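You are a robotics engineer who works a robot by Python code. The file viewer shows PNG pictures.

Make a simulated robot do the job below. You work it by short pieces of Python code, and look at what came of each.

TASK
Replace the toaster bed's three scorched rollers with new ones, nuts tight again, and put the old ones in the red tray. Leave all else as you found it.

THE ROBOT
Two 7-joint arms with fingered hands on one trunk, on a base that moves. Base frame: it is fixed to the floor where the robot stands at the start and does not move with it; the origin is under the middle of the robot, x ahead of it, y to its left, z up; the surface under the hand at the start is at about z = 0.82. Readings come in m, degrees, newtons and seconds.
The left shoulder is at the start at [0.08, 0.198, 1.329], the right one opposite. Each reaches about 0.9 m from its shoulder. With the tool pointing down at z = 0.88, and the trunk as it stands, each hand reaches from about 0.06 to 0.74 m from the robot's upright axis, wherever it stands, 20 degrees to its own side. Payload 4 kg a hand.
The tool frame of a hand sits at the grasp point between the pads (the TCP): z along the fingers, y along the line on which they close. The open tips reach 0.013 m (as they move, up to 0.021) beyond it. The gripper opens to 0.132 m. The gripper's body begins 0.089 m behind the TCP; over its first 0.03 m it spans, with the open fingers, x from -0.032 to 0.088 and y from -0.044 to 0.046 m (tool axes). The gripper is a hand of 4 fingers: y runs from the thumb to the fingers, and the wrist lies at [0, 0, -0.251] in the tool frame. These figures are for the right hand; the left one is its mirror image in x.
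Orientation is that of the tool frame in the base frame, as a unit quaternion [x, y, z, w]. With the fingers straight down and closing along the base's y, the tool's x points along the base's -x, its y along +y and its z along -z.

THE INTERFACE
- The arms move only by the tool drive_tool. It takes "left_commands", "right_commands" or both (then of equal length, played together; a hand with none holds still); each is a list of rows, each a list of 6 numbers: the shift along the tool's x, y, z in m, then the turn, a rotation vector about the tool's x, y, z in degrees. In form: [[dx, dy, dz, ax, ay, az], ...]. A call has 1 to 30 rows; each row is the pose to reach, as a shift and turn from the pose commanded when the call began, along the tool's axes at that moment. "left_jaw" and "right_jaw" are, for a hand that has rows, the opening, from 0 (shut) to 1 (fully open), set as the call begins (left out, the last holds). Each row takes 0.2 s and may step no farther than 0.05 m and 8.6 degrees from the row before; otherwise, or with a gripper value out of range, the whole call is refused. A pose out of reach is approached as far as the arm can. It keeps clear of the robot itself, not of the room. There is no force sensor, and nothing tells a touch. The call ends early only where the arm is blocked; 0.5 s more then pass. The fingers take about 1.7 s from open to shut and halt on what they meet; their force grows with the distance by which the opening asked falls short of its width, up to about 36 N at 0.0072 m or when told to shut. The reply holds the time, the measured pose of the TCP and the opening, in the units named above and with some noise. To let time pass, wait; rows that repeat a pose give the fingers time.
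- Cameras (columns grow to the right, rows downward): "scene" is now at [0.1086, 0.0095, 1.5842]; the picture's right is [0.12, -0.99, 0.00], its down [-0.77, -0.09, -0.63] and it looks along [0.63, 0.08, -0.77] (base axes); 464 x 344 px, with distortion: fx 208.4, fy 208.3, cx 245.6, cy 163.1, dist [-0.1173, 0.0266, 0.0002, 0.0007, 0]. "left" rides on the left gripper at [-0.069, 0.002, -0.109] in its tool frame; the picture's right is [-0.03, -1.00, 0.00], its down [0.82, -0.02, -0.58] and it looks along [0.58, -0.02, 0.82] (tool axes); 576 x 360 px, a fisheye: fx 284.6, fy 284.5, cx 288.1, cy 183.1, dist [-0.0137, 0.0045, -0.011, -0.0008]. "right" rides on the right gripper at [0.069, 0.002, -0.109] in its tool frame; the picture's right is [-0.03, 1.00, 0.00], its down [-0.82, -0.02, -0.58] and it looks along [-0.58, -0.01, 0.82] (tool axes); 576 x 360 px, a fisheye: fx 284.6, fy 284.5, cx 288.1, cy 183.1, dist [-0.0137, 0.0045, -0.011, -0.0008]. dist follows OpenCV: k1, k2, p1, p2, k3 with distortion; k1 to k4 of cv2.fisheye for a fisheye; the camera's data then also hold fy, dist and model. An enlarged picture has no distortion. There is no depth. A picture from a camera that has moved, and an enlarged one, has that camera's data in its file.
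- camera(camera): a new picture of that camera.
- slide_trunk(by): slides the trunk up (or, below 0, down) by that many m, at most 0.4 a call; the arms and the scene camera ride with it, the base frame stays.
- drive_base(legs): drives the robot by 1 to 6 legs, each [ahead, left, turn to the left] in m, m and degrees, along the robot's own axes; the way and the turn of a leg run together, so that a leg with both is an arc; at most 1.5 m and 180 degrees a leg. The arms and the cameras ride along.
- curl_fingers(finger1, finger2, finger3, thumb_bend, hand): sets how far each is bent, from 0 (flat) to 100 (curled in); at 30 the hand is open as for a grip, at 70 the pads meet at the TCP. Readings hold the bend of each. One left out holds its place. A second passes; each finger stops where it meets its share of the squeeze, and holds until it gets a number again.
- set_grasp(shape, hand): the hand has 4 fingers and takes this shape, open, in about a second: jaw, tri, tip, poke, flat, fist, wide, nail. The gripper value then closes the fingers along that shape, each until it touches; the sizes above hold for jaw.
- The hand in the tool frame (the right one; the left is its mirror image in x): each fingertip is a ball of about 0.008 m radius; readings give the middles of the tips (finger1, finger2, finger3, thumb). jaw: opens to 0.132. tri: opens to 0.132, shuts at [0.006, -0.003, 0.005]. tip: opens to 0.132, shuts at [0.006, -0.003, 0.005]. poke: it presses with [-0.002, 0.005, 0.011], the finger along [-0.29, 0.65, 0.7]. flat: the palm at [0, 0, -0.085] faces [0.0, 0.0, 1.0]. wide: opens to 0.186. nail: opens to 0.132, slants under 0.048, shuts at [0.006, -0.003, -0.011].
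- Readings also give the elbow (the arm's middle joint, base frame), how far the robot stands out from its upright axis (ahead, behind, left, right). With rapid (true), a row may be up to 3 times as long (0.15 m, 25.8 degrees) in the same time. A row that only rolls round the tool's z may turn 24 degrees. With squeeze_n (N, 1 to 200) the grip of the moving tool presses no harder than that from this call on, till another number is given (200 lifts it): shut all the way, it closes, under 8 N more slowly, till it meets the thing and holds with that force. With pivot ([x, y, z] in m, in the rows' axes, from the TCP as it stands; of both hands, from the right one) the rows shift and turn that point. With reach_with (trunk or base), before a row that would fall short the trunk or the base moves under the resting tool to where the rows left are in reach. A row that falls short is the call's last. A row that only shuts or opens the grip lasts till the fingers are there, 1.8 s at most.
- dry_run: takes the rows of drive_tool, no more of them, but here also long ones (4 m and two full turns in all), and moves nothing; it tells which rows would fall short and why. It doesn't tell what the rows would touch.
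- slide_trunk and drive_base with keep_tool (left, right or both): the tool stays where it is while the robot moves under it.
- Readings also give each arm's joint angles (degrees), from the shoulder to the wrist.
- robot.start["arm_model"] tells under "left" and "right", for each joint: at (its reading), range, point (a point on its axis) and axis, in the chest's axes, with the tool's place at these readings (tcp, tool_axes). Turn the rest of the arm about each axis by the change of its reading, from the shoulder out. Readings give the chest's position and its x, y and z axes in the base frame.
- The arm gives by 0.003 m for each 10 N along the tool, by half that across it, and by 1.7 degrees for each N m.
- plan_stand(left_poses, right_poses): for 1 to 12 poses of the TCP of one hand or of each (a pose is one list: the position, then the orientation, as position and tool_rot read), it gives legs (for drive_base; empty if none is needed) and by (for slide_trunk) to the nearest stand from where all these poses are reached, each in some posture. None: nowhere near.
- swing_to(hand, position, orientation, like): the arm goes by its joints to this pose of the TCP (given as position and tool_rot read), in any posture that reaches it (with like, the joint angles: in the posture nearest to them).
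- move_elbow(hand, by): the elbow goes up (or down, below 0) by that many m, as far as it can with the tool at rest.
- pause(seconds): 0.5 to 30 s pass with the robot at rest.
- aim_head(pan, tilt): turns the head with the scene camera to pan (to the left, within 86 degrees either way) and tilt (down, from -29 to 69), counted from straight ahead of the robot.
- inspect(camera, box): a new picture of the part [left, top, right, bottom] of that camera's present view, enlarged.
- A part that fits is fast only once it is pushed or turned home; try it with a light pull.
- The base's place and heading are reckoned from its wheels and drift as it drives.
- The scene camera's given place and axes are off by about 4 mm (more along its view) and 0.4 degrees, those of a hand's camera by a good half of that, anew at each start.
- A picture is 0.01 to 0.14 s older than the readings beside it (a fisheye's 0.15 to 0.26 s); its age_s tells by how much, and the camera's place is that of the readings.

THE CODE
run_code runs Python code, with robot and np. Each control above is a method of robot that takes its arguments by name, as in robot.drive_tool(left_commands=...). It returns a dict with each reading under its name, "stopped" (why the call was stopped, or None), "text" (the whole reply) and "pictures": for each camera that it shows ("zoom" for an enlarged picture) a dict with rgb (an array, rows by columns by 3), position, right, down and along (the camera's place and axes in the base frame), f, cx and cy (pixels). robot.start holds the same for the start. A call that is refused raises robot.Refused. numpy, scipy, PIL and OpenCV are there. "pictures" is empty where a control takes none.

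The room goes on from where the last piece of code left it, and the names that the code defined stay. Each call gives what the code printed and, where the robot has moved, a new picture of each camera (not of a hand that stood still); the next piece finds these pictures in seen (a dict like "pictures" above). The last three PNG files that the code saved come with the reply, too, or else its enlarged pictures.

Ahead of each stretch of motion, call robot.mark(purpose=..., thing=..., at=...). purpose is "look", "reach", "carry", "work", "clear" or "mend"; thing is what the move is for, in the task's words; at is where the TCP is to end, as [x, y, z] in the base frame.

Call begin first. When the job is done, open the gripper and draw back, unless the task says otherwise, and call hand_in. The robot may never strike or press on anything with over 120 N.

Request:
begin()

```text
The code runs in /workdir/runs/start0.
time_s: 0.0
left_position: [0.3415, 0.1855, 0.9891]
left_tool_rot: [0.0, 1.0, 0.0, 0.0]
left_gripper_width: 0.1316
left_shape: jaw
left_bend: [30.0, 30.0, 30.0, 30.0]
left_fingertips: [[-0.0181, 0.0739, 0.0042], [0.0182, 0.0742, 0.0054], [0.0184, -0.0743, 0.0052], [-0.0189, -0.0741, 0.0049]]
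left_joint angles: [-2.5, -62.1, 95.1, 84.8, 106.8, 162.9, -160.8]
left_elbow: [0.0538, 0.1988, 1.1309]
right_position: [0.4498, -0.0964, 0.9877]
right_tool_rot: [-0.001, 1.0, 0.0, 0.0]
right_gripper_width: 0.1321
right_shape: jaw
right_bend: [30.0, 30.0, 30.0, 30.0]
right_fingertips: [[0.0182, 0.0742, 0.0044], [-0.0179, 0.0743, 0.0048], [-0.0181, -0.0745, 0.0053], [0.0178, -0.0736, 0.0049]]
right_joint angles: [-15.3, -24.7, 86.2, 56.5, 105.8, 163.9, 31.1]
right_elbow: [0.1724, -0.1766, 1.1241]
trunk travel left (down, up): [-0.738, 0.102]
robot x, y, heading: [-0.0019, 0.0022, -0.0]
stands out: [0.509, 0.275, 0.275, 0.282]
chest position: [0.001, 0.0002, 1.3286]
chest axes: [[1.0, 0.0, -0.0012], [0.0, 1.0, -0.0002], [0.0012, 0.0002, 1.0]]
head pan, tilt: [6.9, 50.6]
at 0 s; pictures: scene, right, left
```

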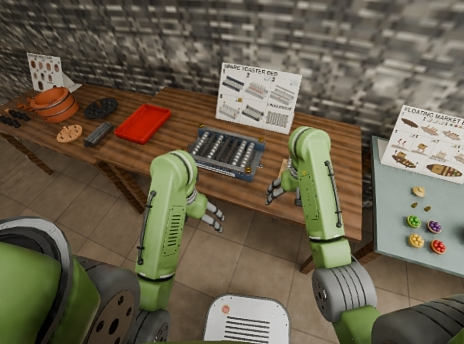

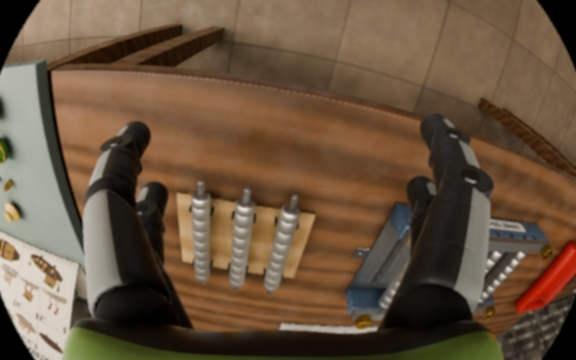

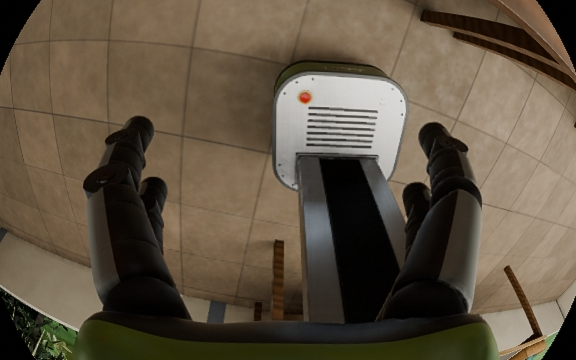

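```python
from PIL import Image
def sv(p,name,scale=1):
    im=Image.fromarray(np.asarray(p['rgb']).astype(np.uint8))
    if scale!=1: im=im.resize((int(im.width*scale),int(im.height*scale)),Image.LANCZOS)
    im.save(name)
r=robot.inspect(camera='scene',box=[210,55,310,140]); p=r['pictures']['zoom']; sv(p,'a.png'); print({k:v for k,v in p.items() if k!='rgb'}, p['rgb'].shape)
r=robot.inspect(camera='scene',box=[180,115,275,190]); p=r['pictures']['zoom']; sv(p,'b.png');zb=p
print(robot.start['arm_model'])
print(robot.start.keys())
```

```text
{'position': array([0.1086, 0.0095, 1.5842]), 'right': array([ 1.193e-01, -9.929e-01,  1.000e-04]), 'down': array([-0.7683, -0.0924, -0.6334]), 'along': array([ 0.6289,  0.0755, -0.7738]), 'f': 807.9, 'cx': 173.3, 'cy': 437.6, 'age_s': 0.075} (348, 464, 3)
{'left': {'at': [-2.46, -62.08, 95.11, 84.85, 106.76, 162.91, -160.8], 'range': [[-107.0, 107.0], [-66.0, 124.0], [-26.0, 95.0], [2.0, 147.0], [-164.0, 164.0], [-164.0, 164.0], [-172.0, 172.0]], 'point': [[0.0783, 0.1972, 0.1003], [0.0784, 0.1973, 0.0003], [-0.0697, 0.2036, -0.0785], [0.052, 0.1984, -0.1995], [0.1551, 0.194, -0.1856], [0.3382, 0.1861, -0.0884], [0.3384, 0.1861, -0.1584]], 'axis': [[-0.0012, -0.0002, 1.0], [-0.0428, -0.9991, -0.0003], [-0.0428, -0.9991, -0.0003], [-0.0428, -0.9991, -0.0003], [-0.8826, 0.038, -0.4686], [-0.8189, 0.2849, 0.4982], [-0.0023, 0.0003, 1.0]], 'slides': [False, False, False, False, False, False, False], 'tcp': [0.3388, 0.1861, -0.3398], 'tool_axes': [[-1.0, -0.0001, -0.0023], [-0.0001, 1.0, -0.0003], [0.0023, -0.0003, -1.0]]}, 'right': {'at': [-15.25, -24.66, 86.23, 56.51, 105.82, 163.86, 31.08], 'range': [[-107.0, 107.0], [-66.0, 124.0], [-26.0, 95.0], [2.0, 147.0], [-164.0, 164.0], [-164.0, 164.0], [-172.0, 172.0]], 'point': [[0.0783, -0.1978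, 0.1002], [0.0784, -0.1978, 0.0002], [0.011, -0.2162, -0.1525], [0.1701, -0.1728, -0.2006], [0.2696, -0.1457, -0.1863], [0.446, -0.0976, -0.0884], [0.4462, -0.0975, -0.1584]], 'axis': [[0.0012, 0.0002, -1.0], [0.2631, -0.9648, 0.0001], [0.2631, -0.9648, 0.0001], [0.2631, -0.9648, 0.0001], [0.8506, 0.232, 0.4719], [0.7427, 0.4471, -0.4985], [0.002, 0.0003, -1.0]], 'slides': [False, False, False, False, False, False, False], 'tcp': [0.4465, -0.0975, -0.3397], 'tool_axes': [[-1.0, 0.0002, -0.002], [0.0002, 1.0, 0.0003], [0.002, 0.0003, -1.0]]}}
dict_keys(['stopped', 'text', 'time_s', 'left_position', 'left_tool_rot', 'left_gripper_width', 'left_shape', 'left_bend', 'left_fingertips', 'left_joint angles', 'left_elbow', 'right_position', 'right_tool_rot', 'right_gripper_width', 'right_shape', 'right_bend', 'right_fingertips', 'right_joint angles', 'right_elbow', 'trunk travel left (down, up)', 'robot x, y, heading', 'stands out', 'chest position', 'chest axes', 'head pan, tilt', 'pictures', 'arm_model'])
at 0 s; pictures: a.png, b.png
```

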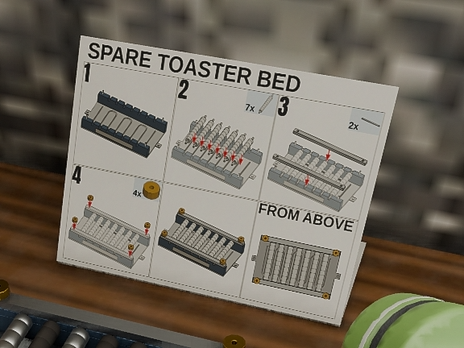

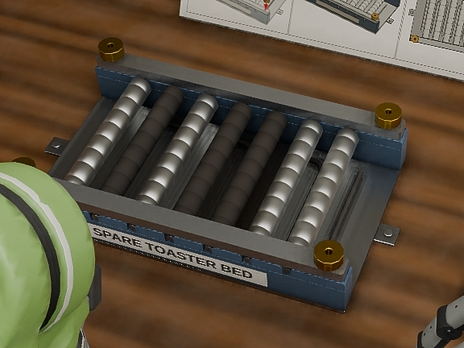

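```python
def z(cam,box,name,scale=2):
    r=robot.inspect(camera=cam,box=box); p=r['pictures']['zoom']; sv(p,name,scale); return p
z('scene',[222,66,272,104],'a.png');z('scene',[258,72,306,110],'b.png');z('scene',[216,92,296,136],'c.png')
```

```text
at 0 s; pictures: a.png, b.png, c.png
```

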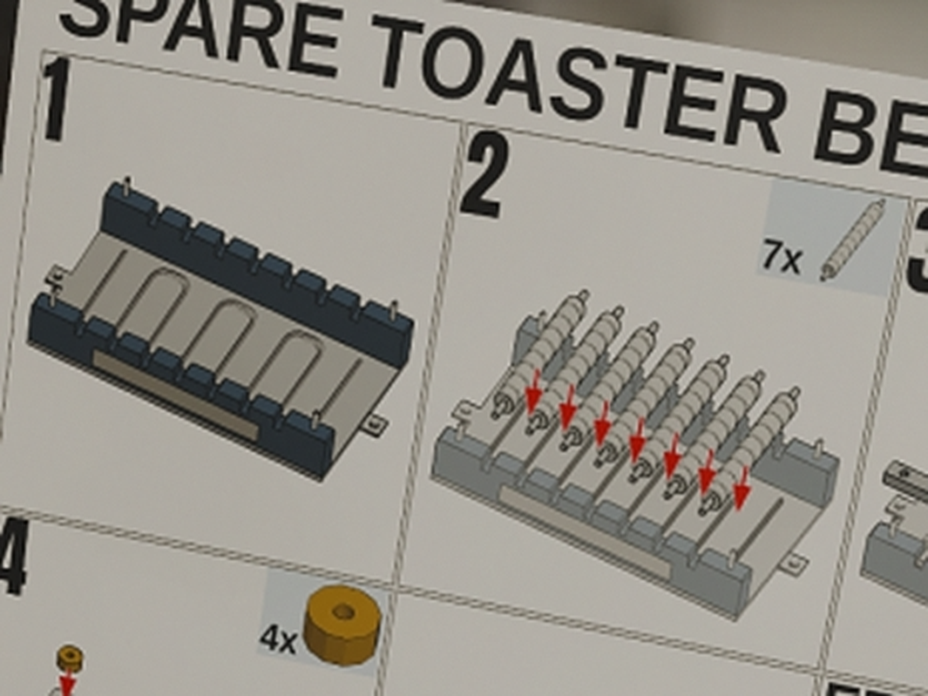

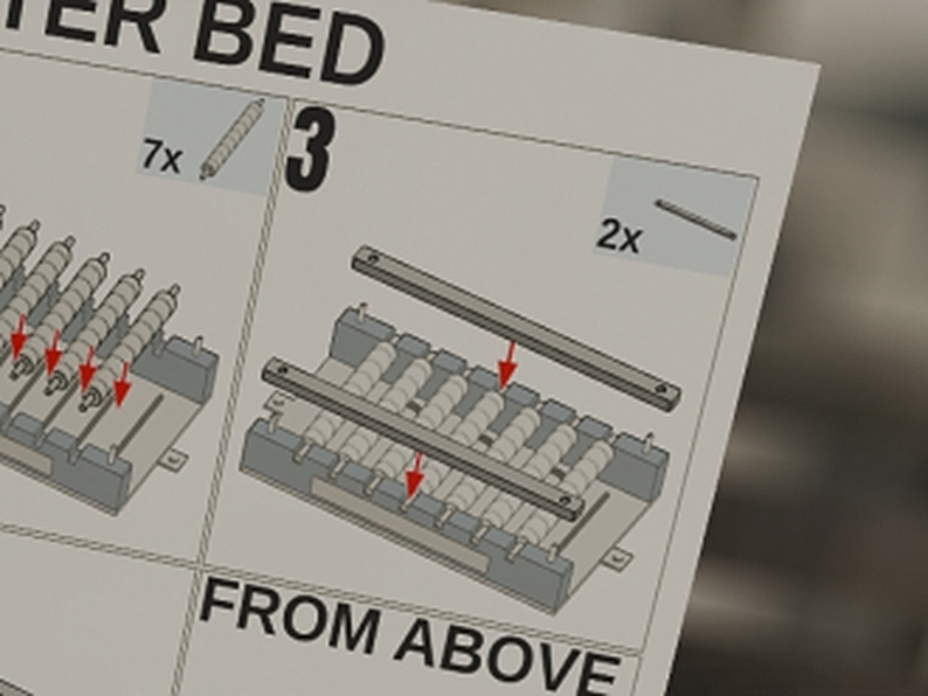

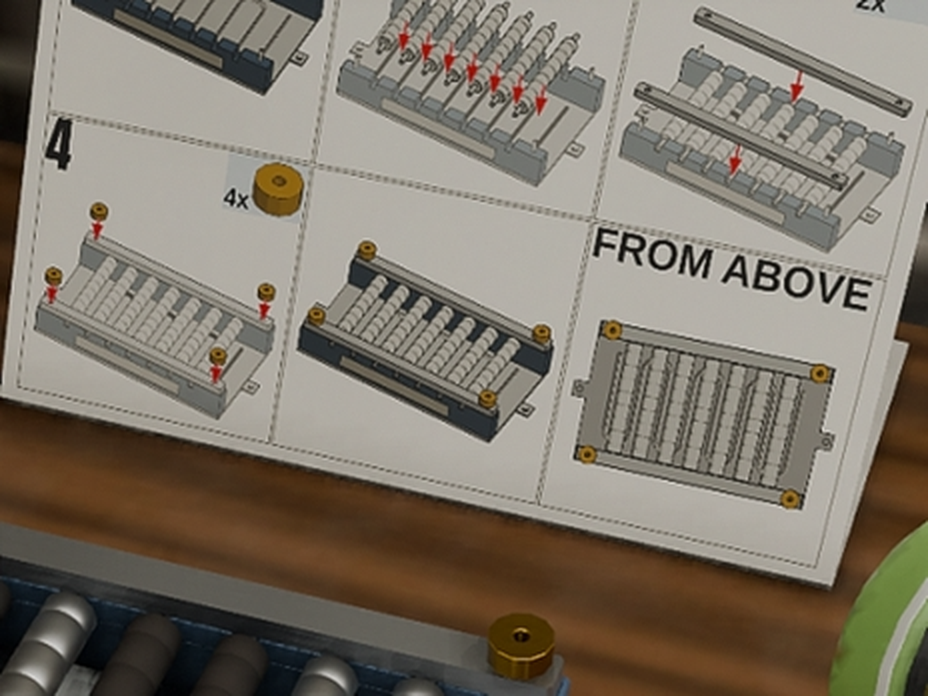

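```python
za=z('scene',[186,120,236,170],'a.png');zb=z('scene',[222,130,272,185],'b.png');zc=z('right',[160,165,330,305],'c.png')
```

```text
at 0 s; pictures: a.png, b.png, c.png
```

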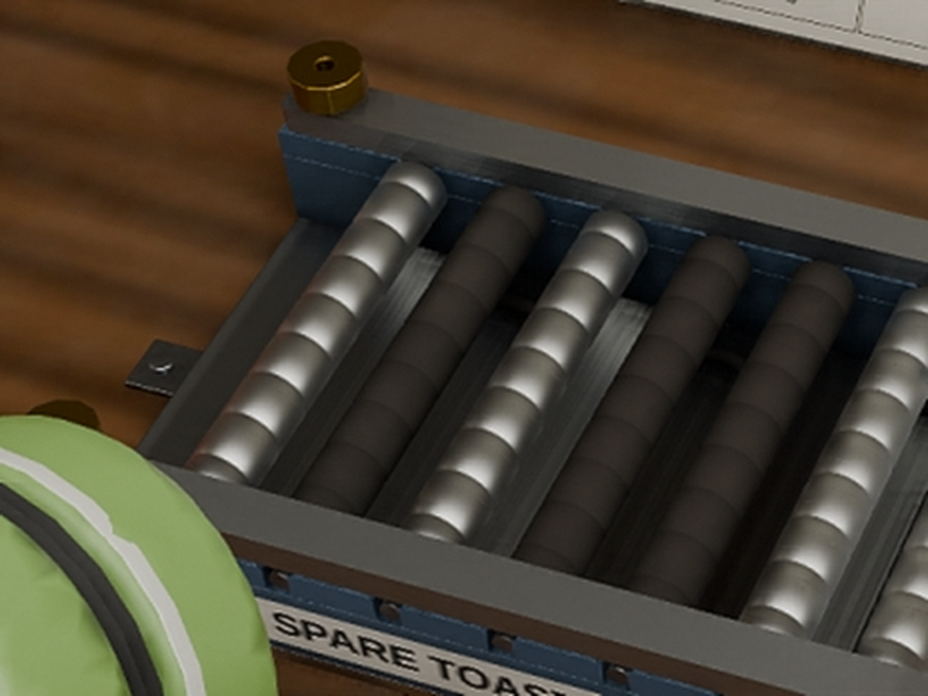

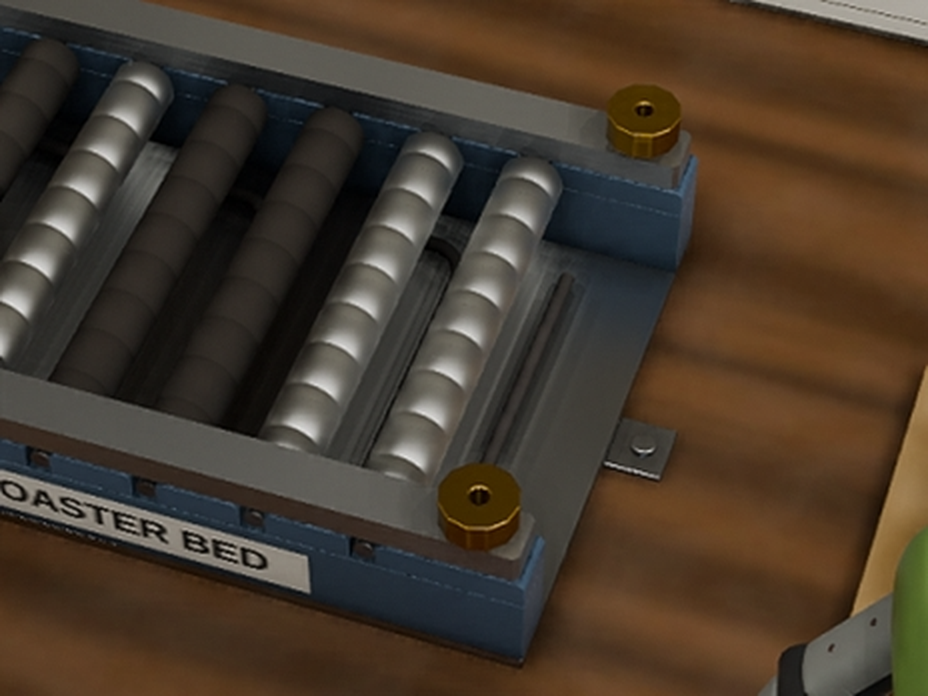

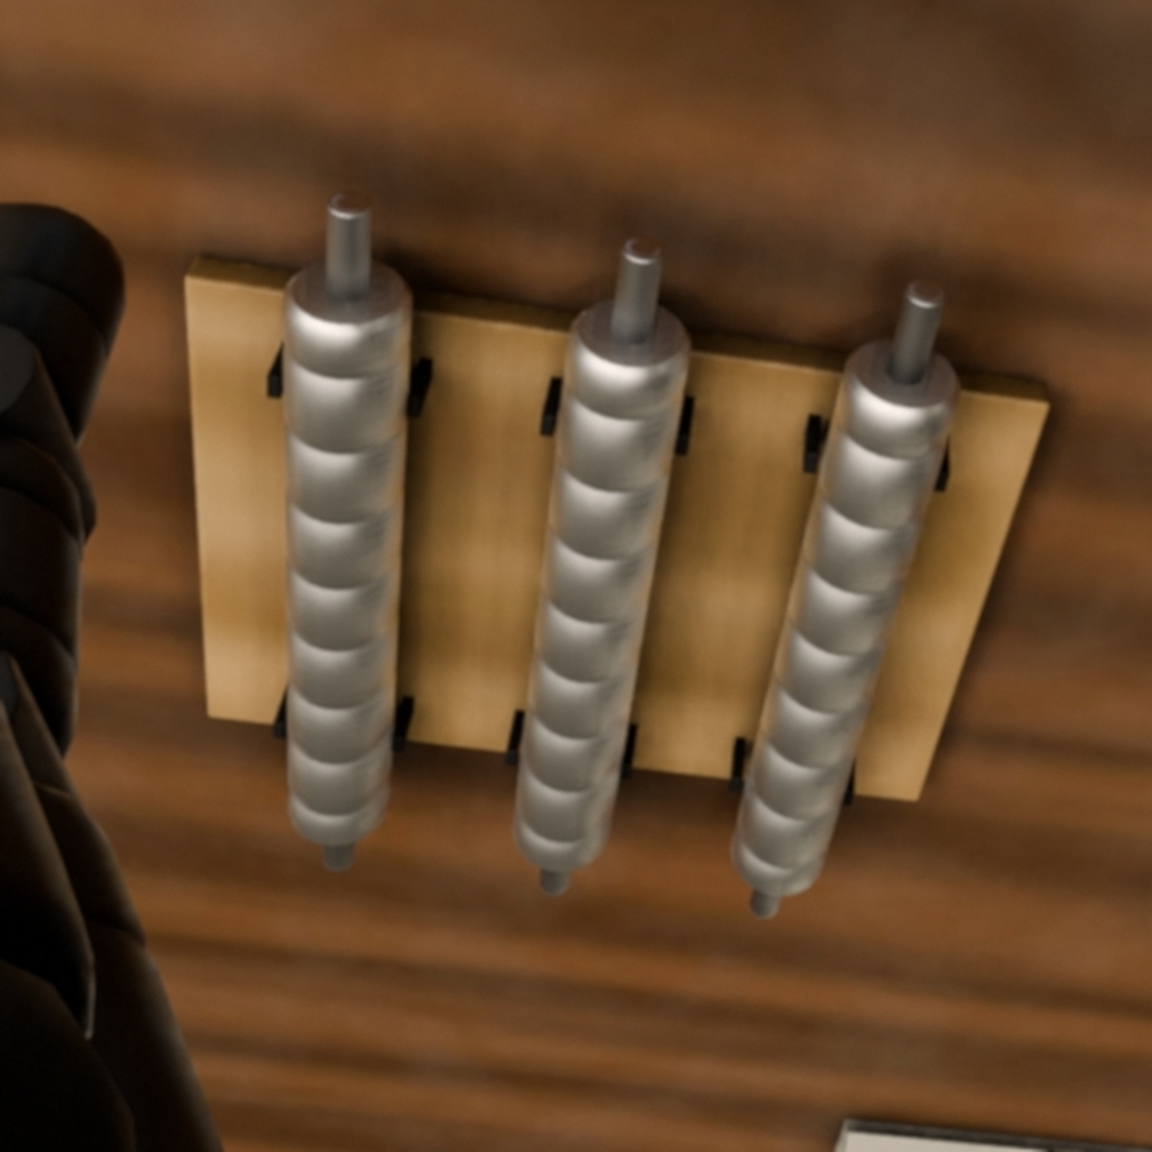

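```python
import cv2
from scipy.spatial.transform import Rotation as Rot
def ray(p,u,v,s=1):
    # u,v in picture scaled by s (zoom pictures)
    if s!=1: u=(u+0.5)/s-0.5; v=(v+0.5)/s-0.5
    x=(u-p['cx'])/p['f']; y=(v-p['cy'])/p.get('fy',p['f'])
    if 'dist' in p and p['dist'] is not None:
        K=np.array([[p['f'],0,p['cx']],[0,p.get('fy',p['f']),p['cy']],[0,0,1.]])
        pt=np.array([[[u,v]]],float)
        if 'fish' in str(p.get('model','')): x,y=cv2.fisheye.undistortPoints(pt,K,np.array(p['dist'],float))[0,0]
        else: x,y=cv2.undistortPoints(pt,K,np.array(p['dist'],float))[0,0]
    d=np.array(p['along'])+x*np.array(p['right'])+y*np.array(p['down'])
    return np.array(p['position'],float), d/np.linalg.norm(d)
def hit(p,u,v,zz,s=1):
    o,d=ray(p,u,v,s); return o+d*(zz-o[2])/d[2]
def tri(*rays):
    A=np.zeros((3,3));b=np.zeros(3)
    for o,d in rays:
        M=np.eye(3)-np.outer(d,d);A+=M;b+=M@o
    X=np.linalg.solve(A,b)
    return X,[np.linalg.norm(np.cross(X-o,d)) for o,d in rays]
def proj(p,X,s=1):
    v=np.array(X,float)-np.array(p['position'])
    c=np.array([v@p['right'],v@p['down'],v@p['along']])
    if 'dist' in p and p['dist'] is not None:
        K=np.array([[p['f'],0,p['cx']],[0,p.get('fy',p['f']),p['cy']],[0,0,1.]])
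        if 'fish' in str(p.get('model','')): uv=cv2.fisheye.projectPoints(c.reshape(1,1,3),np.zeros(3),np.zeros(3),K,np.array(p['dist'],float))[0][0,0]
        else: uv=cv2.projectPoints(c.reshape(1,1,3),np.zeros(3),np.zeros(3),K,np.array(p['dist'],float))[0][0,0]
    else: uv=np.array([p['cx']+p['f']*c[0]/c[2],p['cy']+p['f']*c[1]/c[2]])
    return (uv+0.5)*s-0.5
np.set_printoptions(precision=4,suppress=True)
for k,p in robot.start['pictures'].items(): print(k,{a:b for a,b in p.items() if a!='rgb'})
zr=z('right',[335,185,435,340],'a.png',1); print(zr['rgb'].shape,{a:b for a,b in zr.items() if a!='rgb'})
zr2=z('right',[470,200,576,340],'b.png',1)
zs=z('scene',[90,85,190,160],'c.png',2)
```

```text
scene {'position': array([0.1086, 0.0095, 1.5842]), 'right': array([ 0.1193, -0.9929,  0.0001]), 'down': array([-0.7683, -0.0924, -0.6334]), 'along': array([ 0.6289,  0.0755, -0.7738]), 'f': 208.4, 'cx': 245.6, 'cy': 163.1, 'fy': 208.3, 'dist': array([-0.1173,  0.0266,  0.0002,  0.0007,  0.    ]), 'model': 'radial', 'age_s': 0.075}
right {'position': array([ 0.3792, -0.0948,  1.0961]), 'right': array([ 0.026 ,  0.9997, -0.0002]), 'down': array([ 0.816 , -0.0212,  0.5777]), 'along': array([ 0.5775, -0.0152, -0.8162]), 'f': 284.6, 'cx': 288.1, 'cy': 183.1, 'fy': 284.5, 'dist': array([-0.0137,  0.0045, -0.011 , -0.0008]), 'model': 'fisheye', 'age_s': 0.2}
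left {'position': array([0.4093, 0.1858, 1.0977]), 'right': array([ 0.0255, -0.9997,  0.0019]), 'down': array([-0.8155, -0.0197,  0.5784]), 'along': array([-0.5781, -0.0164, -0.8158]), 'f': 284.6, 'cx': 288.1, 'cy': 183.1, 'fy': 284.5, 'dist': array([-0.0137,  0.0045, -0.011 , -0.0008]), 'model': 'fisheye', 'age_s': 0.191}
(576, 576, 3) {'position': array([ 0.3792, -0.0948,  1.0961]), 'right': array([ 0.026 ,  0.9997, -0.0002]), 'down': array([ 0.816 , -0.0212,  0.5777]), 'along': array([ 0.5775, -0.0152, -0.8162]), 'f': 834.8, 'cx': -53.9, 'cy': -5.6, 'age_s': 0.2}
at 0 s; pictures: a.png, b.png, c.png
```

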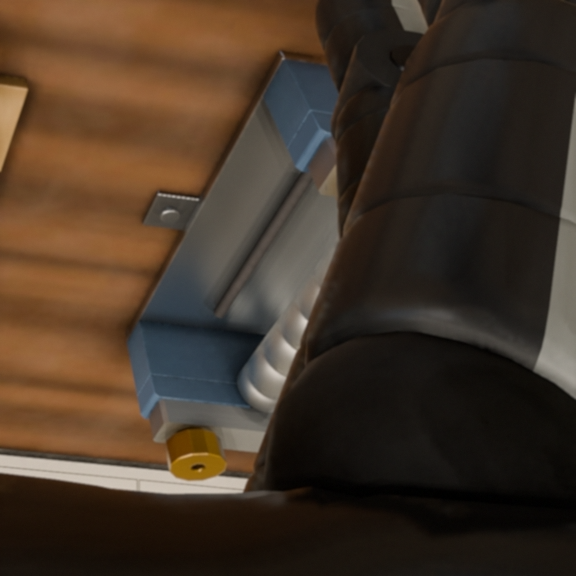

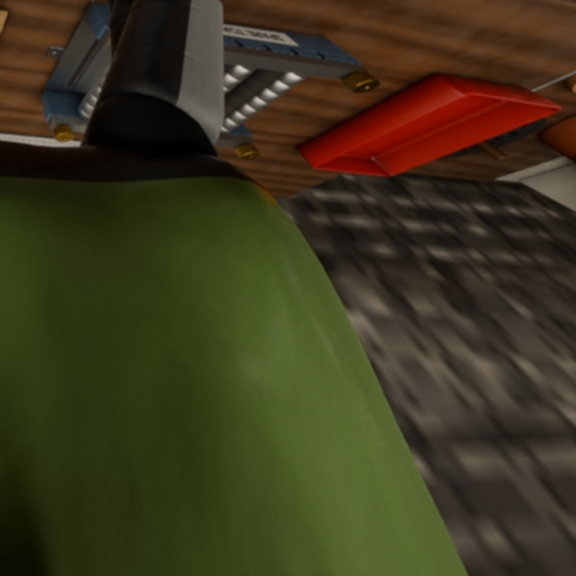

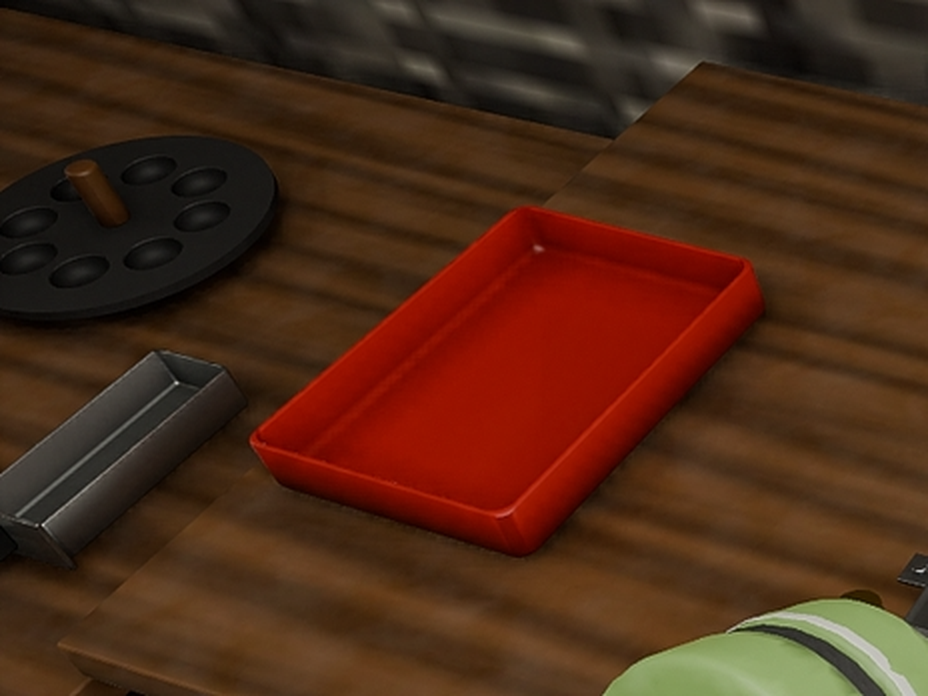

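```python
print('FR nut',tri(ray(zb,644,110,2),ray(zr,198,467)))
print('tab',tri(ray(zb,643,444,2),ray(zr,170,213)))
print('base corner near right',tri(ray(zb,523,664,2),ray(zr,280,52)))
print('base corner far right',tri(ray(zb,676,268,2),ray(zr,130,330)))
print('FL nut',tri(ray(za,324,64,2),ray(zr2,247,154)))
for zz in (0.875,0.88,0.885):
    print(zz,hit(zb,644,110,zz,2),hit(zb,479,495,zz,2),hit(za,324,64,zz,2),hit(zr2,365,86,zz))
print('tray rim',[hit(zs,u,v,0.85,2) for u,v in [(250,440),(522,207),(750,262),(508,516)]])
print('tray bot',[hit(zs,u,v,0.82,2) for u,v in [(278,483),(765,310),(527,556)]])
print('table',[hit(zs,u,v,0.82,2) for u,v in [(58,645),(703,63)]])
S=robot.start['pictures']['scene'];R0=robot.start['pictures']['right']
print('table front',[hit(R0,u,v,0.82) for u,v in [(48,67),(200,73),(400,108),(560,167)]])
print('sheet',[hit(S,u,v,0.82) for u,v in [(215,118),(289,135)]])
for u,v in [(349,203),(338,858),(641,250),(553,882),(925,295),(764,905)]: print(hit(zc,u,v,0.84,2))
for u,v in [(186,275),(1048,402),(918,799),(208,716)]: print(hit(zc,u,v,0.828,2))
```

```text
FR nut (array([0.8368, 0.0231, 0.8836]), [np.float64(0.002130409073433459), np.float64(0.0021304090734335836)])
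tab (array([0.7371, 0.0127, 0.802 ]), [np.float64(0.0042082135157127274), np.float64(0.004208213515712913)])
base corner near right (array([0.6237, 0.0464, 0.8098]), [np.float64(0.005621573520935251), np.float64(0.0056215735209351496)])
base corner far right (array([0.8301, 0.003 , 0.8067]), [np.float64(0.0005877172968948752), np.float64(0.0005877172968949485)])
FL nut (array([0.9039, 0.3409, 0.8839]), [np.float64(0.003211700922124003), np.float64(0.0032117009221236735)])
0.875 [0.8475 0.0216 0.875 ] [0.6534 0.0639 0.875 ] [0.918 0.344 0.875] [0.7214 0.4095 0.875 ]
0.88 [0.8423 0.0215 0.88  ] [0.6495 0.0635 0.88  ] [0.9123 0.3417 0.88  ] [0.7137 0.3981 0.88  ]
0.885 [0.8371 0.0214 0.885 ] [0.6457 0.0631 0.885 ] [0.9066 0.3393 0.885 ] [0.706  0.3867 0.885 ]
tray rim [array([0.8392, 0.8279, 0.85  ]), array([1.101 , 0.7665, 0.85  ]), array([1.0571, 0.5777, 0.85  ]), array([0.793 , 0.6341, 0.85  ])]
tray bot [array([0.8322, 0.8211, 0.82  ]), array([1.0428, 0.5703, 0.82  ]), array([0.7885, 0.6322, 0.82  ])]
table [array([0.6845, 0.8774, 0.82  ]), array([1.3553, 0.7369, 0.82  ])]
table front [array([ 0.3895, -0.3946,  0.82  ]), array([ 0.4372, -0.1846,  0.82  ]), array([0.4789, 0.0227, 0.82  ]), array([0.5526, 0.3704, 0.82  ])]
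sheet [array([1.0453, 0.3014, 0.82  ]), array([ 0.9512, -0.124 ,  0.82  ])]
[ 0.5556 -0.1982  0.84  ]
[ 0.7573 -0.2433  0.84  ]
[ 0.5677 -0.1455  0.84  ]
[ 0.7691 -0.1902  0.84  ]
[ 0.5799 -0.0922  0.84  ]
[ 0.7806 -0.1366  0.84  ]
[ 0.5804 -0.2392  0.828 ]
[ 0.6185 -0.0665  0.828 ]
[ 0.7536 -0.0958  0.828 ]
[ 0.716  -0.2698  0.828 ]
at 0 s; pictures: none, as the robot has not moved
```

```python
th=np.radians(-12.3)
e1=np.array([np.cos(th),np.sin(th)]);C0=np.array([0.781,0.2026])
goal=C0-0.51*e1
d=goal-np.array([-0.0019,0.0022])
V=np.array([[np.sin(th),-(1-np.cos(th))],[1-np.cos(th),np.sin(th)]])/th
leg=np.linalg.solve(V,d);print(goal,leg)
Rz=Rot.from_euler('z',th).as_matrix()
robot.mark(purpose='reach',thing='toaster bed',at=list(map(float,Rz@np.array([0.4498,-0.0964,0.9877])+[goal[0],goal[1],0])))
r=robot.drive_base(legs=[[float(leg[0]),float(leg[1]),-12.3]]);print(r['text'])
r=robot.aim_head(pan=0,tilt=58);print(r['text'])
```

```text
[0.2827 0.3112] [0.2503 0.3384]
time_s: 3.2
left_position: [0.6652, 0.4243, 0.9875]
left_tool_rot: [0.114, 0.993, 0.0, -0.001]
left_gripper_width: 0.1316
left_shape: jaw
left_bend: [30.0, 30.0, 30.0, 30.0]
left_fingertips: [[-0.0181, 0.0739, 0.0042], [0.0182, 0.0742, 0.0054], [0.0184, -0.0743, 0.0052], [-0.0189, -0.0741, 0.0049]]
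left_joint angles: [-2.4, -62.2, 95.2, 84.8, 106.7, 162.9, -160.9]
left_elbow: [0.3864, 0.5033, 1.1309]
right_position: [0.7057, 0.1232, 0.9884]
right_tool_rot: [0.115, 0.993, -0.001, -0.001]
right_gripper_width: 0.1321
right_shape: jaw
right_bend: [30.0, 30.0, 30.0, 30.0]
right_fingertips: [[0.0182, 0.0742, 0.0044], [-0.0179, 0.0743, 0.0048], [-0.0181, -0.0745, 0.0053], [0.0178, -0.0736, 0.0049]]
right_joint angles: [-15.3, -24.7, 86.5, 56.2, 105.7, 164.0, 31.0]
right_elbow: [0.4194, 0.1128, 1.1267]
trunk travel left (down, up): [-0.738, 0.102]
robot x, y, heading: [0.2899, 0.318, -13.2]
stands out: [0.51, 0.275, 0.275, 0.281]
chest position: [0.2926, 0.3199, 1.3304]
chest axes: [[0.9737, -0.2278, -0.0017], [0.2278, 0.9737, -0.0008], [0.0019, 0.0004, 1.0]]
head pan, tilt: [6.9, 50.6]
time_s: 4.3
left_position: [0.6642, 0.4248, 0.9883]
left_tool_rot: [0.114, 0.993, 0.0, -0.001]
left_gripper_width: 0.1316
left_shape: jaw
left_bend: [30.0, 30.0, 30.0, 30.0]
left_fingertips: [[-0.0181, 0.0739, 0.0042], [0.0182, 0.0742, 0.0054], [0.0184, -0.0743, 0.0052], [-0.0189, -0.0741, 0.0049]]
left_joint angles: [-2.4, -62.2, 95.2, 84.7, 106.7, 162.9, -160.9]
left_elbow: [0.3864, 0.5033, 1.1309]
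right_position: [0.7052, 0.1227, 0.9885]
right_tool_rot: [0.115, 0.993, 0.0, 0.0]
right_gripper_width: 0.1321
right_shape: jaw
right_bend: [30.0, 30.0, 30.0, 30.0]
right_fingertips: [[0.0182, 0.0742, 0.0044], [-0.0179, 0.0743, 0.0048], [-0.0181, -0.0745, 0.0053], [0.0178, -0.0736, 0.0049]]
right_joint angles: [-15.3, -24.6, 86.4, 56.2, 105.7, 163.9, 31.0]
right_elbow: [0.4194, 0.1128, 1.1267]
trunk travel left (down, up): [-0.738, 0.102]
robot x, y, heading: [0.2899, 0.3179, -13.2]
stands out: [0.51, 0.275, 0.275, 0.282]
chest position: [0.2905, 0.3201, 1.3285]
chest axes: [[0.9737, -0.2278, -0.0012], [0.2278, 0.9737, -0.0002], [0.0012, -0.0001, 1.0]]
head pan, tilt: [0.1, 58.0]
at 4 s; pictures: scene, right, left
```

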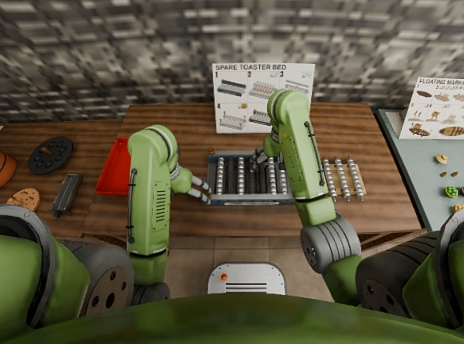

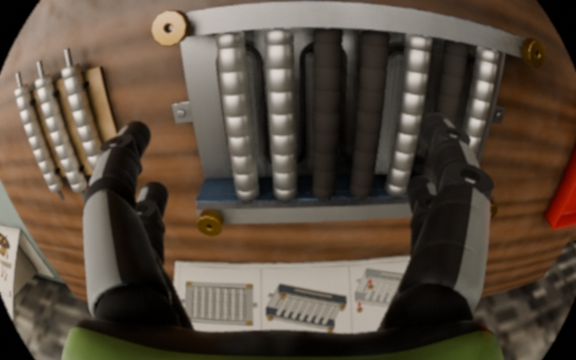

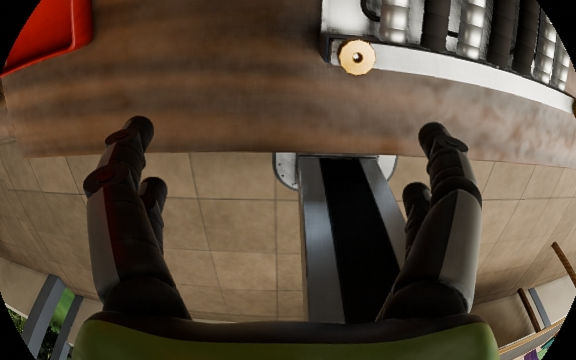

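```python
s1=z('scene',[195,140,290,212],'a.png',2)
r1=z('right',[140,0,300,245],'b.png',2)
r2=z('right',[400,10,570,240],'c.png',2)
```

```text
at 4 s; pictures: a.png, b.png, c.png
```

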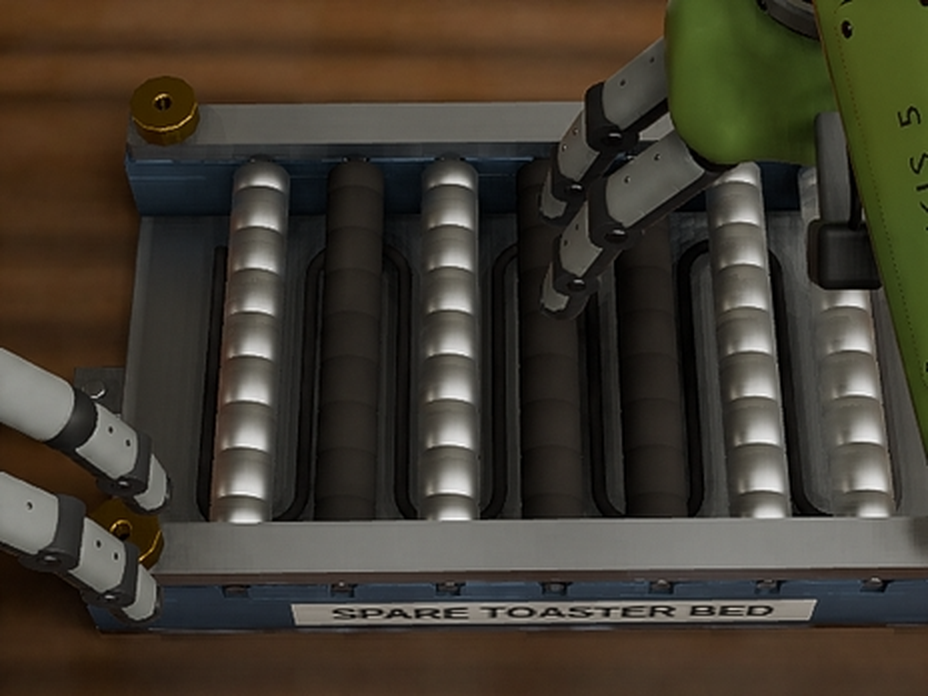

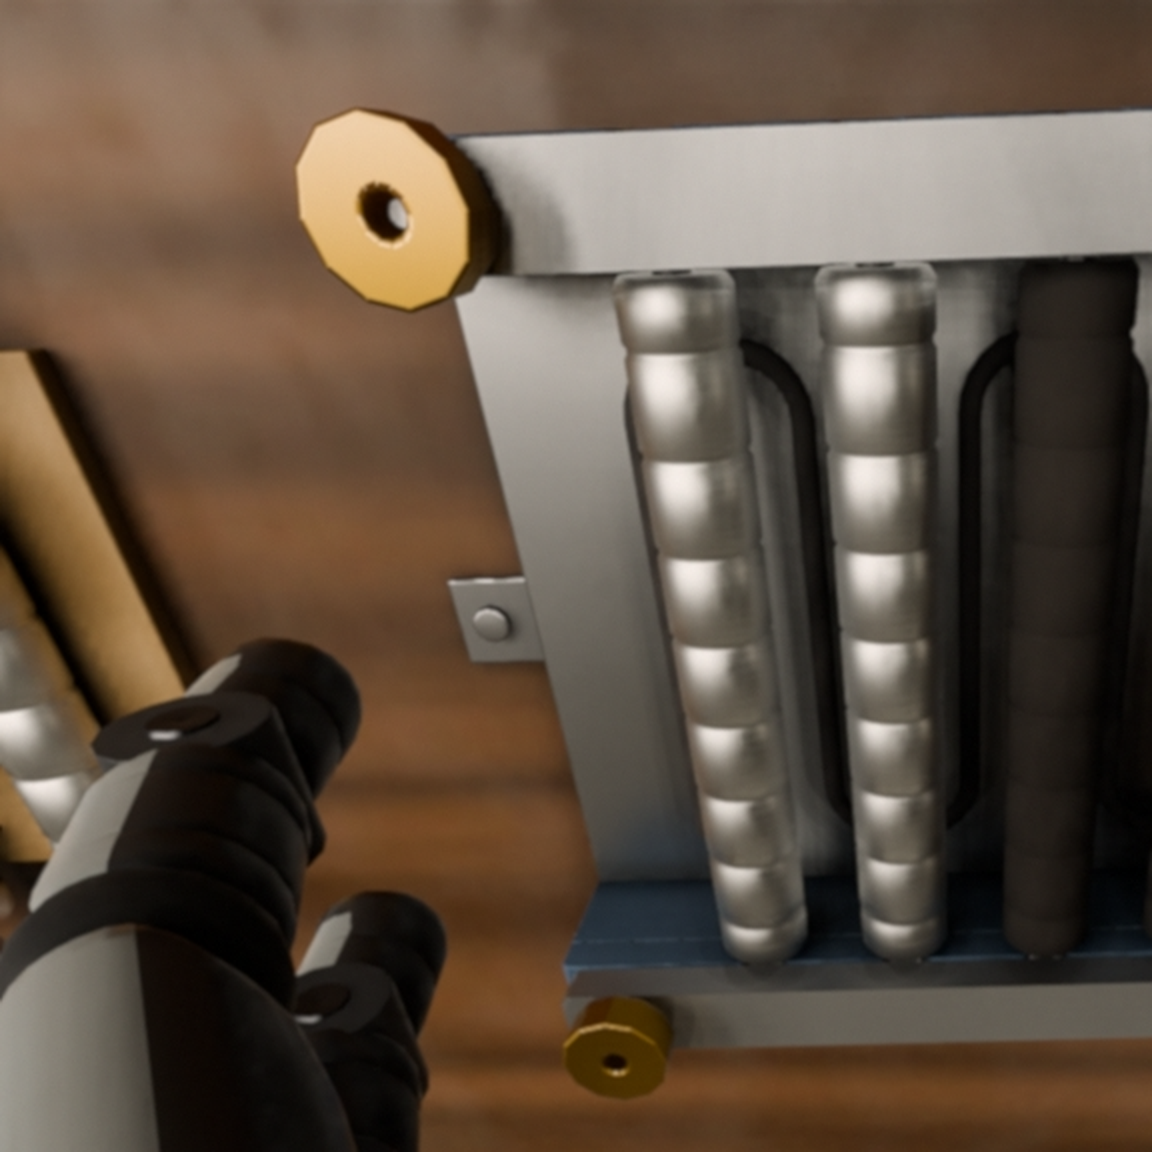

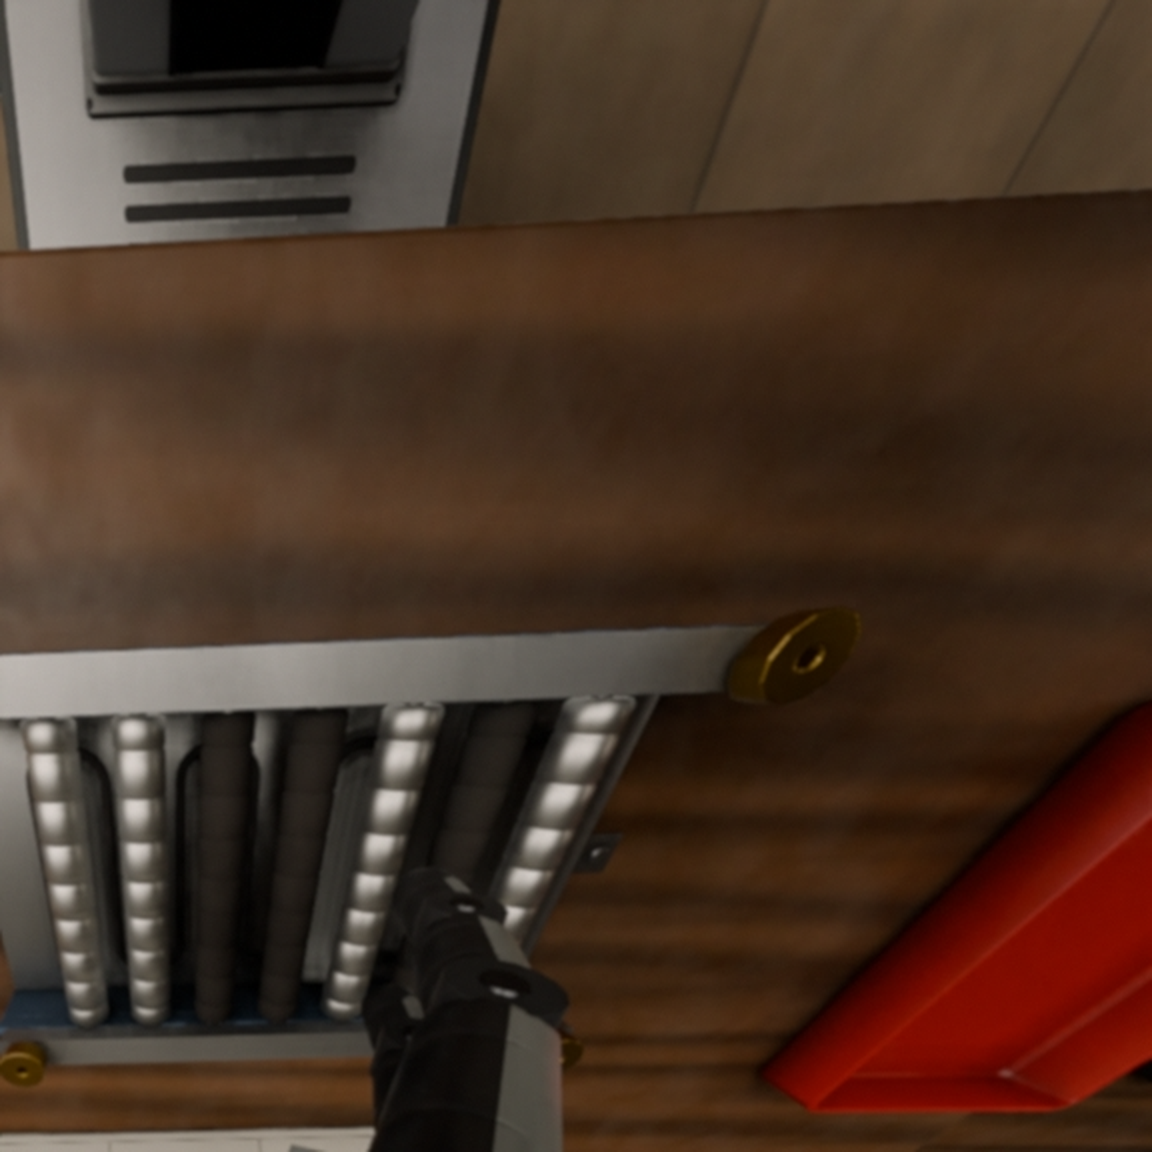

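```python
l1=z('left',[310,0,410,100],'a.png',2)
r3=z('right',[140,0,220,80],'b.png',2)
s2=z('scene',[196,142,246,210],'c.png',2)
```

```text
at 4 s; pictures: a.png, b.png, c.png
```

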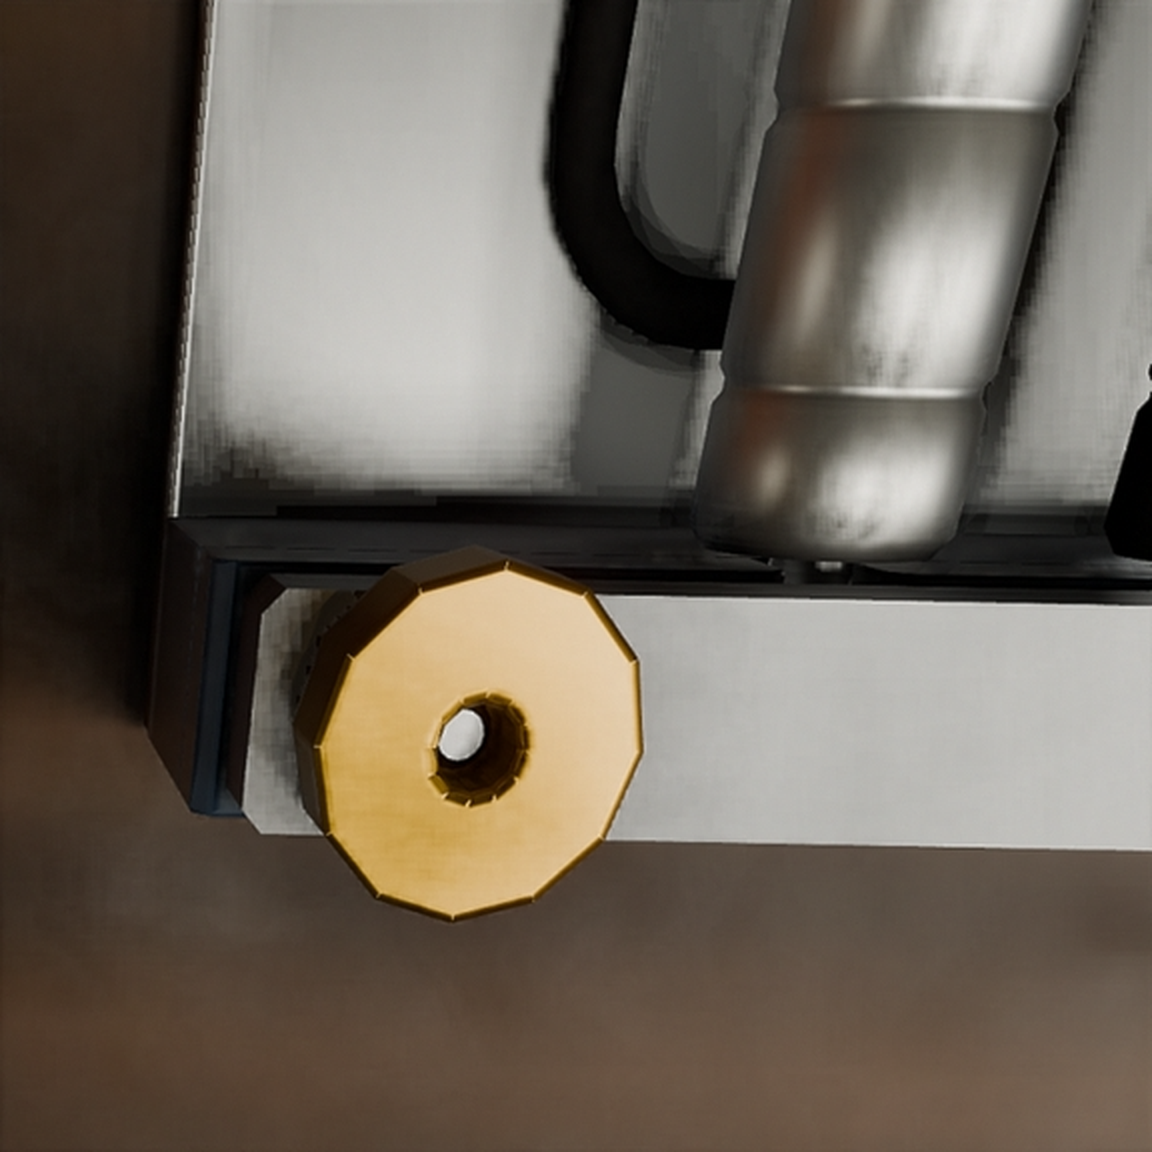

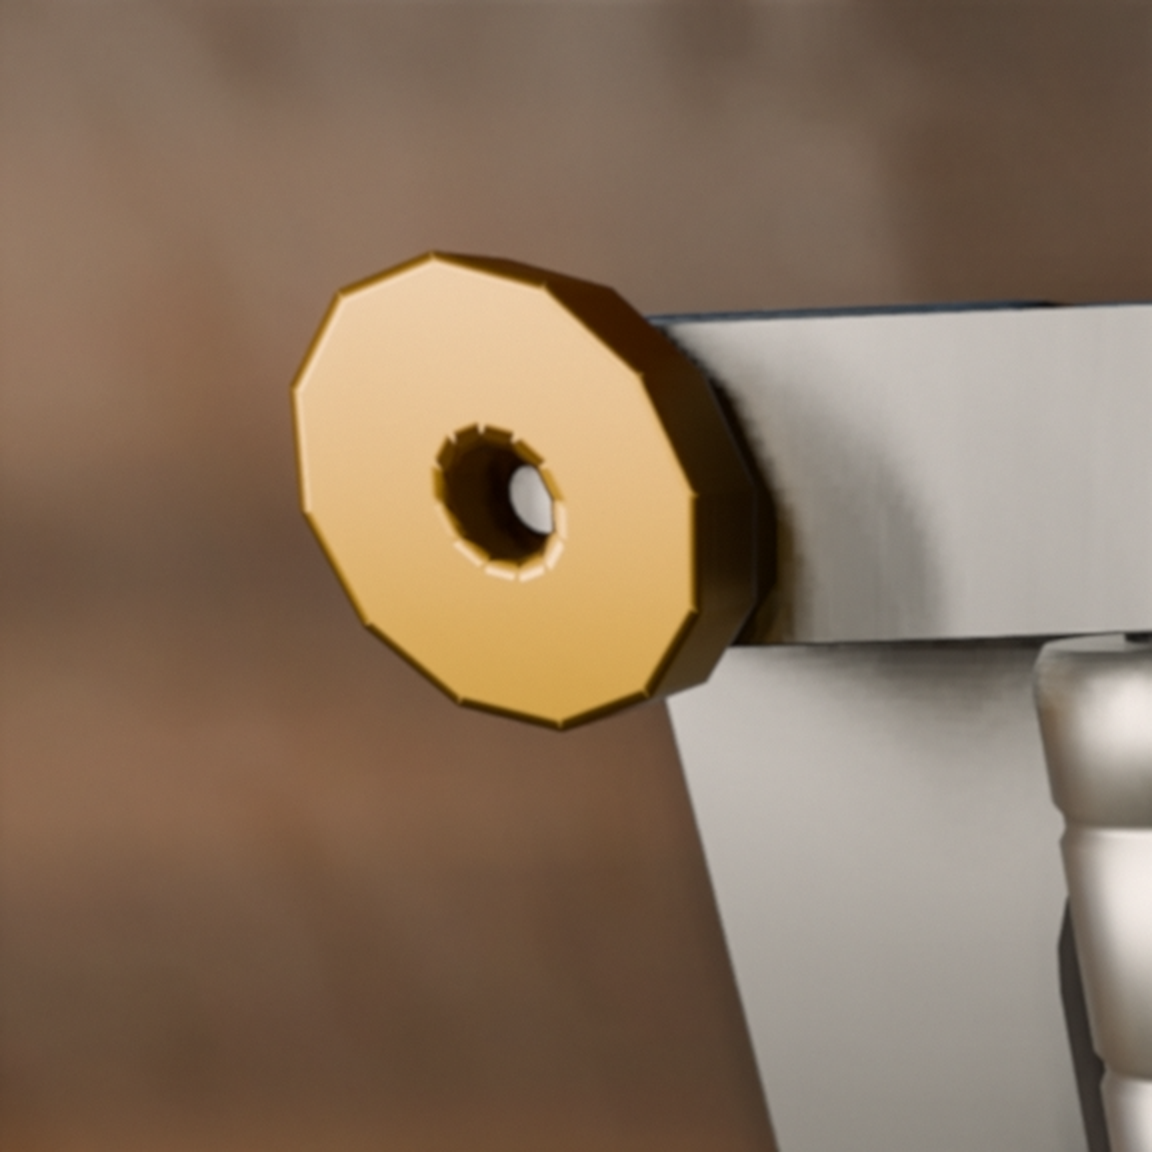

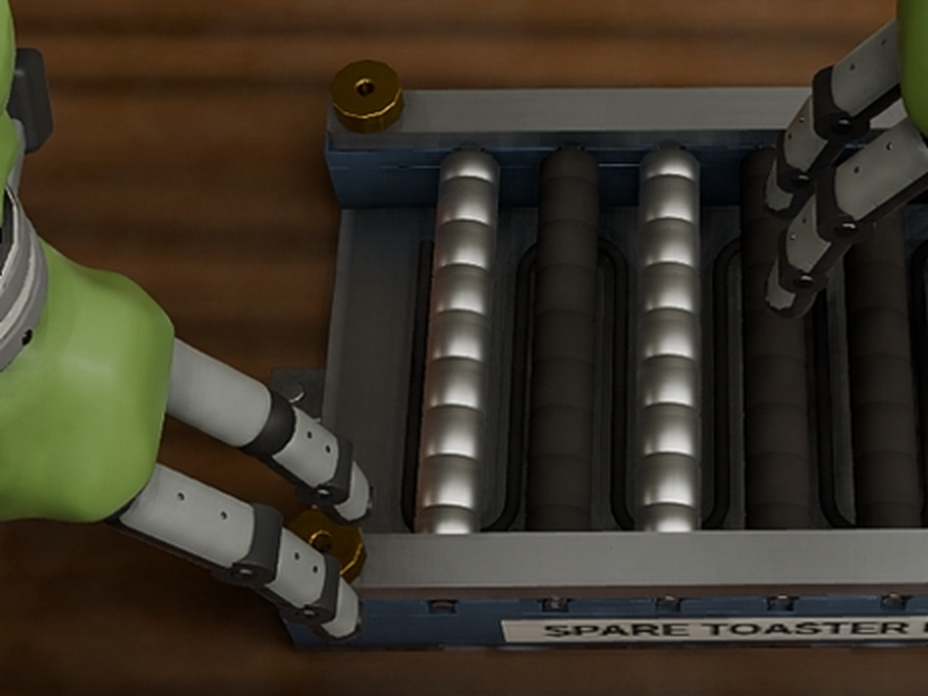

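```python
print('NL L+R',tri(ray(l1,480,749,2),ray(r2,809,657,2)))
print('NL L+S',tri(ray(l1,480,749,2),ray(s2,322,540,2)))
print('NL R+S',tri(ray(r2,809,657,2),ray(s2,322,540,2)))
print('Ltab R+S',tri(ray(r2,597,852,2),ray(s2,293,391,2)))
for zz in (0.885,0.89,0.895):
    NLp=hit(l1,480,749,zz,2);NRp=hit(r3,500,503,zz,2);FRp=hit(r1,615,1061,zz,2);FLp=hit(s2,365,87,zz,2)
    print(zz,NLp,hit(r2,809,657,zz,2),hit(s2,322,540,zz,2),'NR',NRp,'FR',FRp,'FL',FLp, np.linalg.norm(NLp-NRp),np.linalg.norm(FRp-NRp))
    a=hit(l1,507,565,zz,2);b=hit(l1,453,918,zz,2);print('dia',np.linalg.norm(a-b))
for k in ('left','right'):
    print(k,seen[k]['position'])
print(l1['position'],r1['position'],r2['position'],r3['position'],s2['position'])
```

```text
NL L+R (array([0.6908, 0.3653, 0.8952]), [np.float64(0.002493318112630243), np.float64(0.002493318112630136)])
NL L+S (array([0.6934, 0.3664, 0.9121]), [np.float64(0.0034076142366177235), np.float64(0.003407614236617565)])
NL R+S (array([0.6967, 0.3638, 0.898 ]), [np.float64(0.004399132439255748), np.float64(0.004399132439255573)])
Ltab R+S (array([0.7969, 0.3751, 0.8217]), [np.float64(0.0054498478159164246), np.float64(0.00544984781591615)])
0.885 [0.6862 0.3639 0.885 ] [0.6958 0.3753 0.885 ] [0.7075 0.3661 0.885 ] NR [0.6227 0.0522 0.885 ] FR [0.8166 0.0083 0.885 ] FL [0.8979 0.324  0.885 ] 0.3181088805682027 0.19884370594426762
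dia 0.02820608927348241
0.89 [0.6873 0.365  0.89  ] [0.6945 0.3698 0.89  ] [0.7052 0.3656 0.89  ] NR [0.6231 0.0543 0.89  ] FR [0.8124 0.0114 0.89  ] FL [0.8942 0.3238 0.89  ] 0.31721085857539627 0.19415841598328115
dia 0.02754022314332464
0.895 [0.6884 0.366  0.895 ] [0.6931 0.3643 0.895 ] [0.7029 0.3651 0.895 ] NR [0.6235 0.0564 0.895 ] FR [0.8082 0.0146 0.895 ] FL [0.8905 0.3236 0.895 ] 0.31631539651234813 0.1894731260222945
dia 0.02687435701316686
left [0.7318 0.4081 1.0968]
right [0.6386 0.1415 1.0972]
[0.7318 0.4081 1.0968] [0.6386 0.1415 1.0972] [0.6386 0.1415 1.0972] [0.6386 0.1415 1.0972] [0.389  0.2977 1.5747]
at 4 s; pictures: none, as the robot has not moved
```

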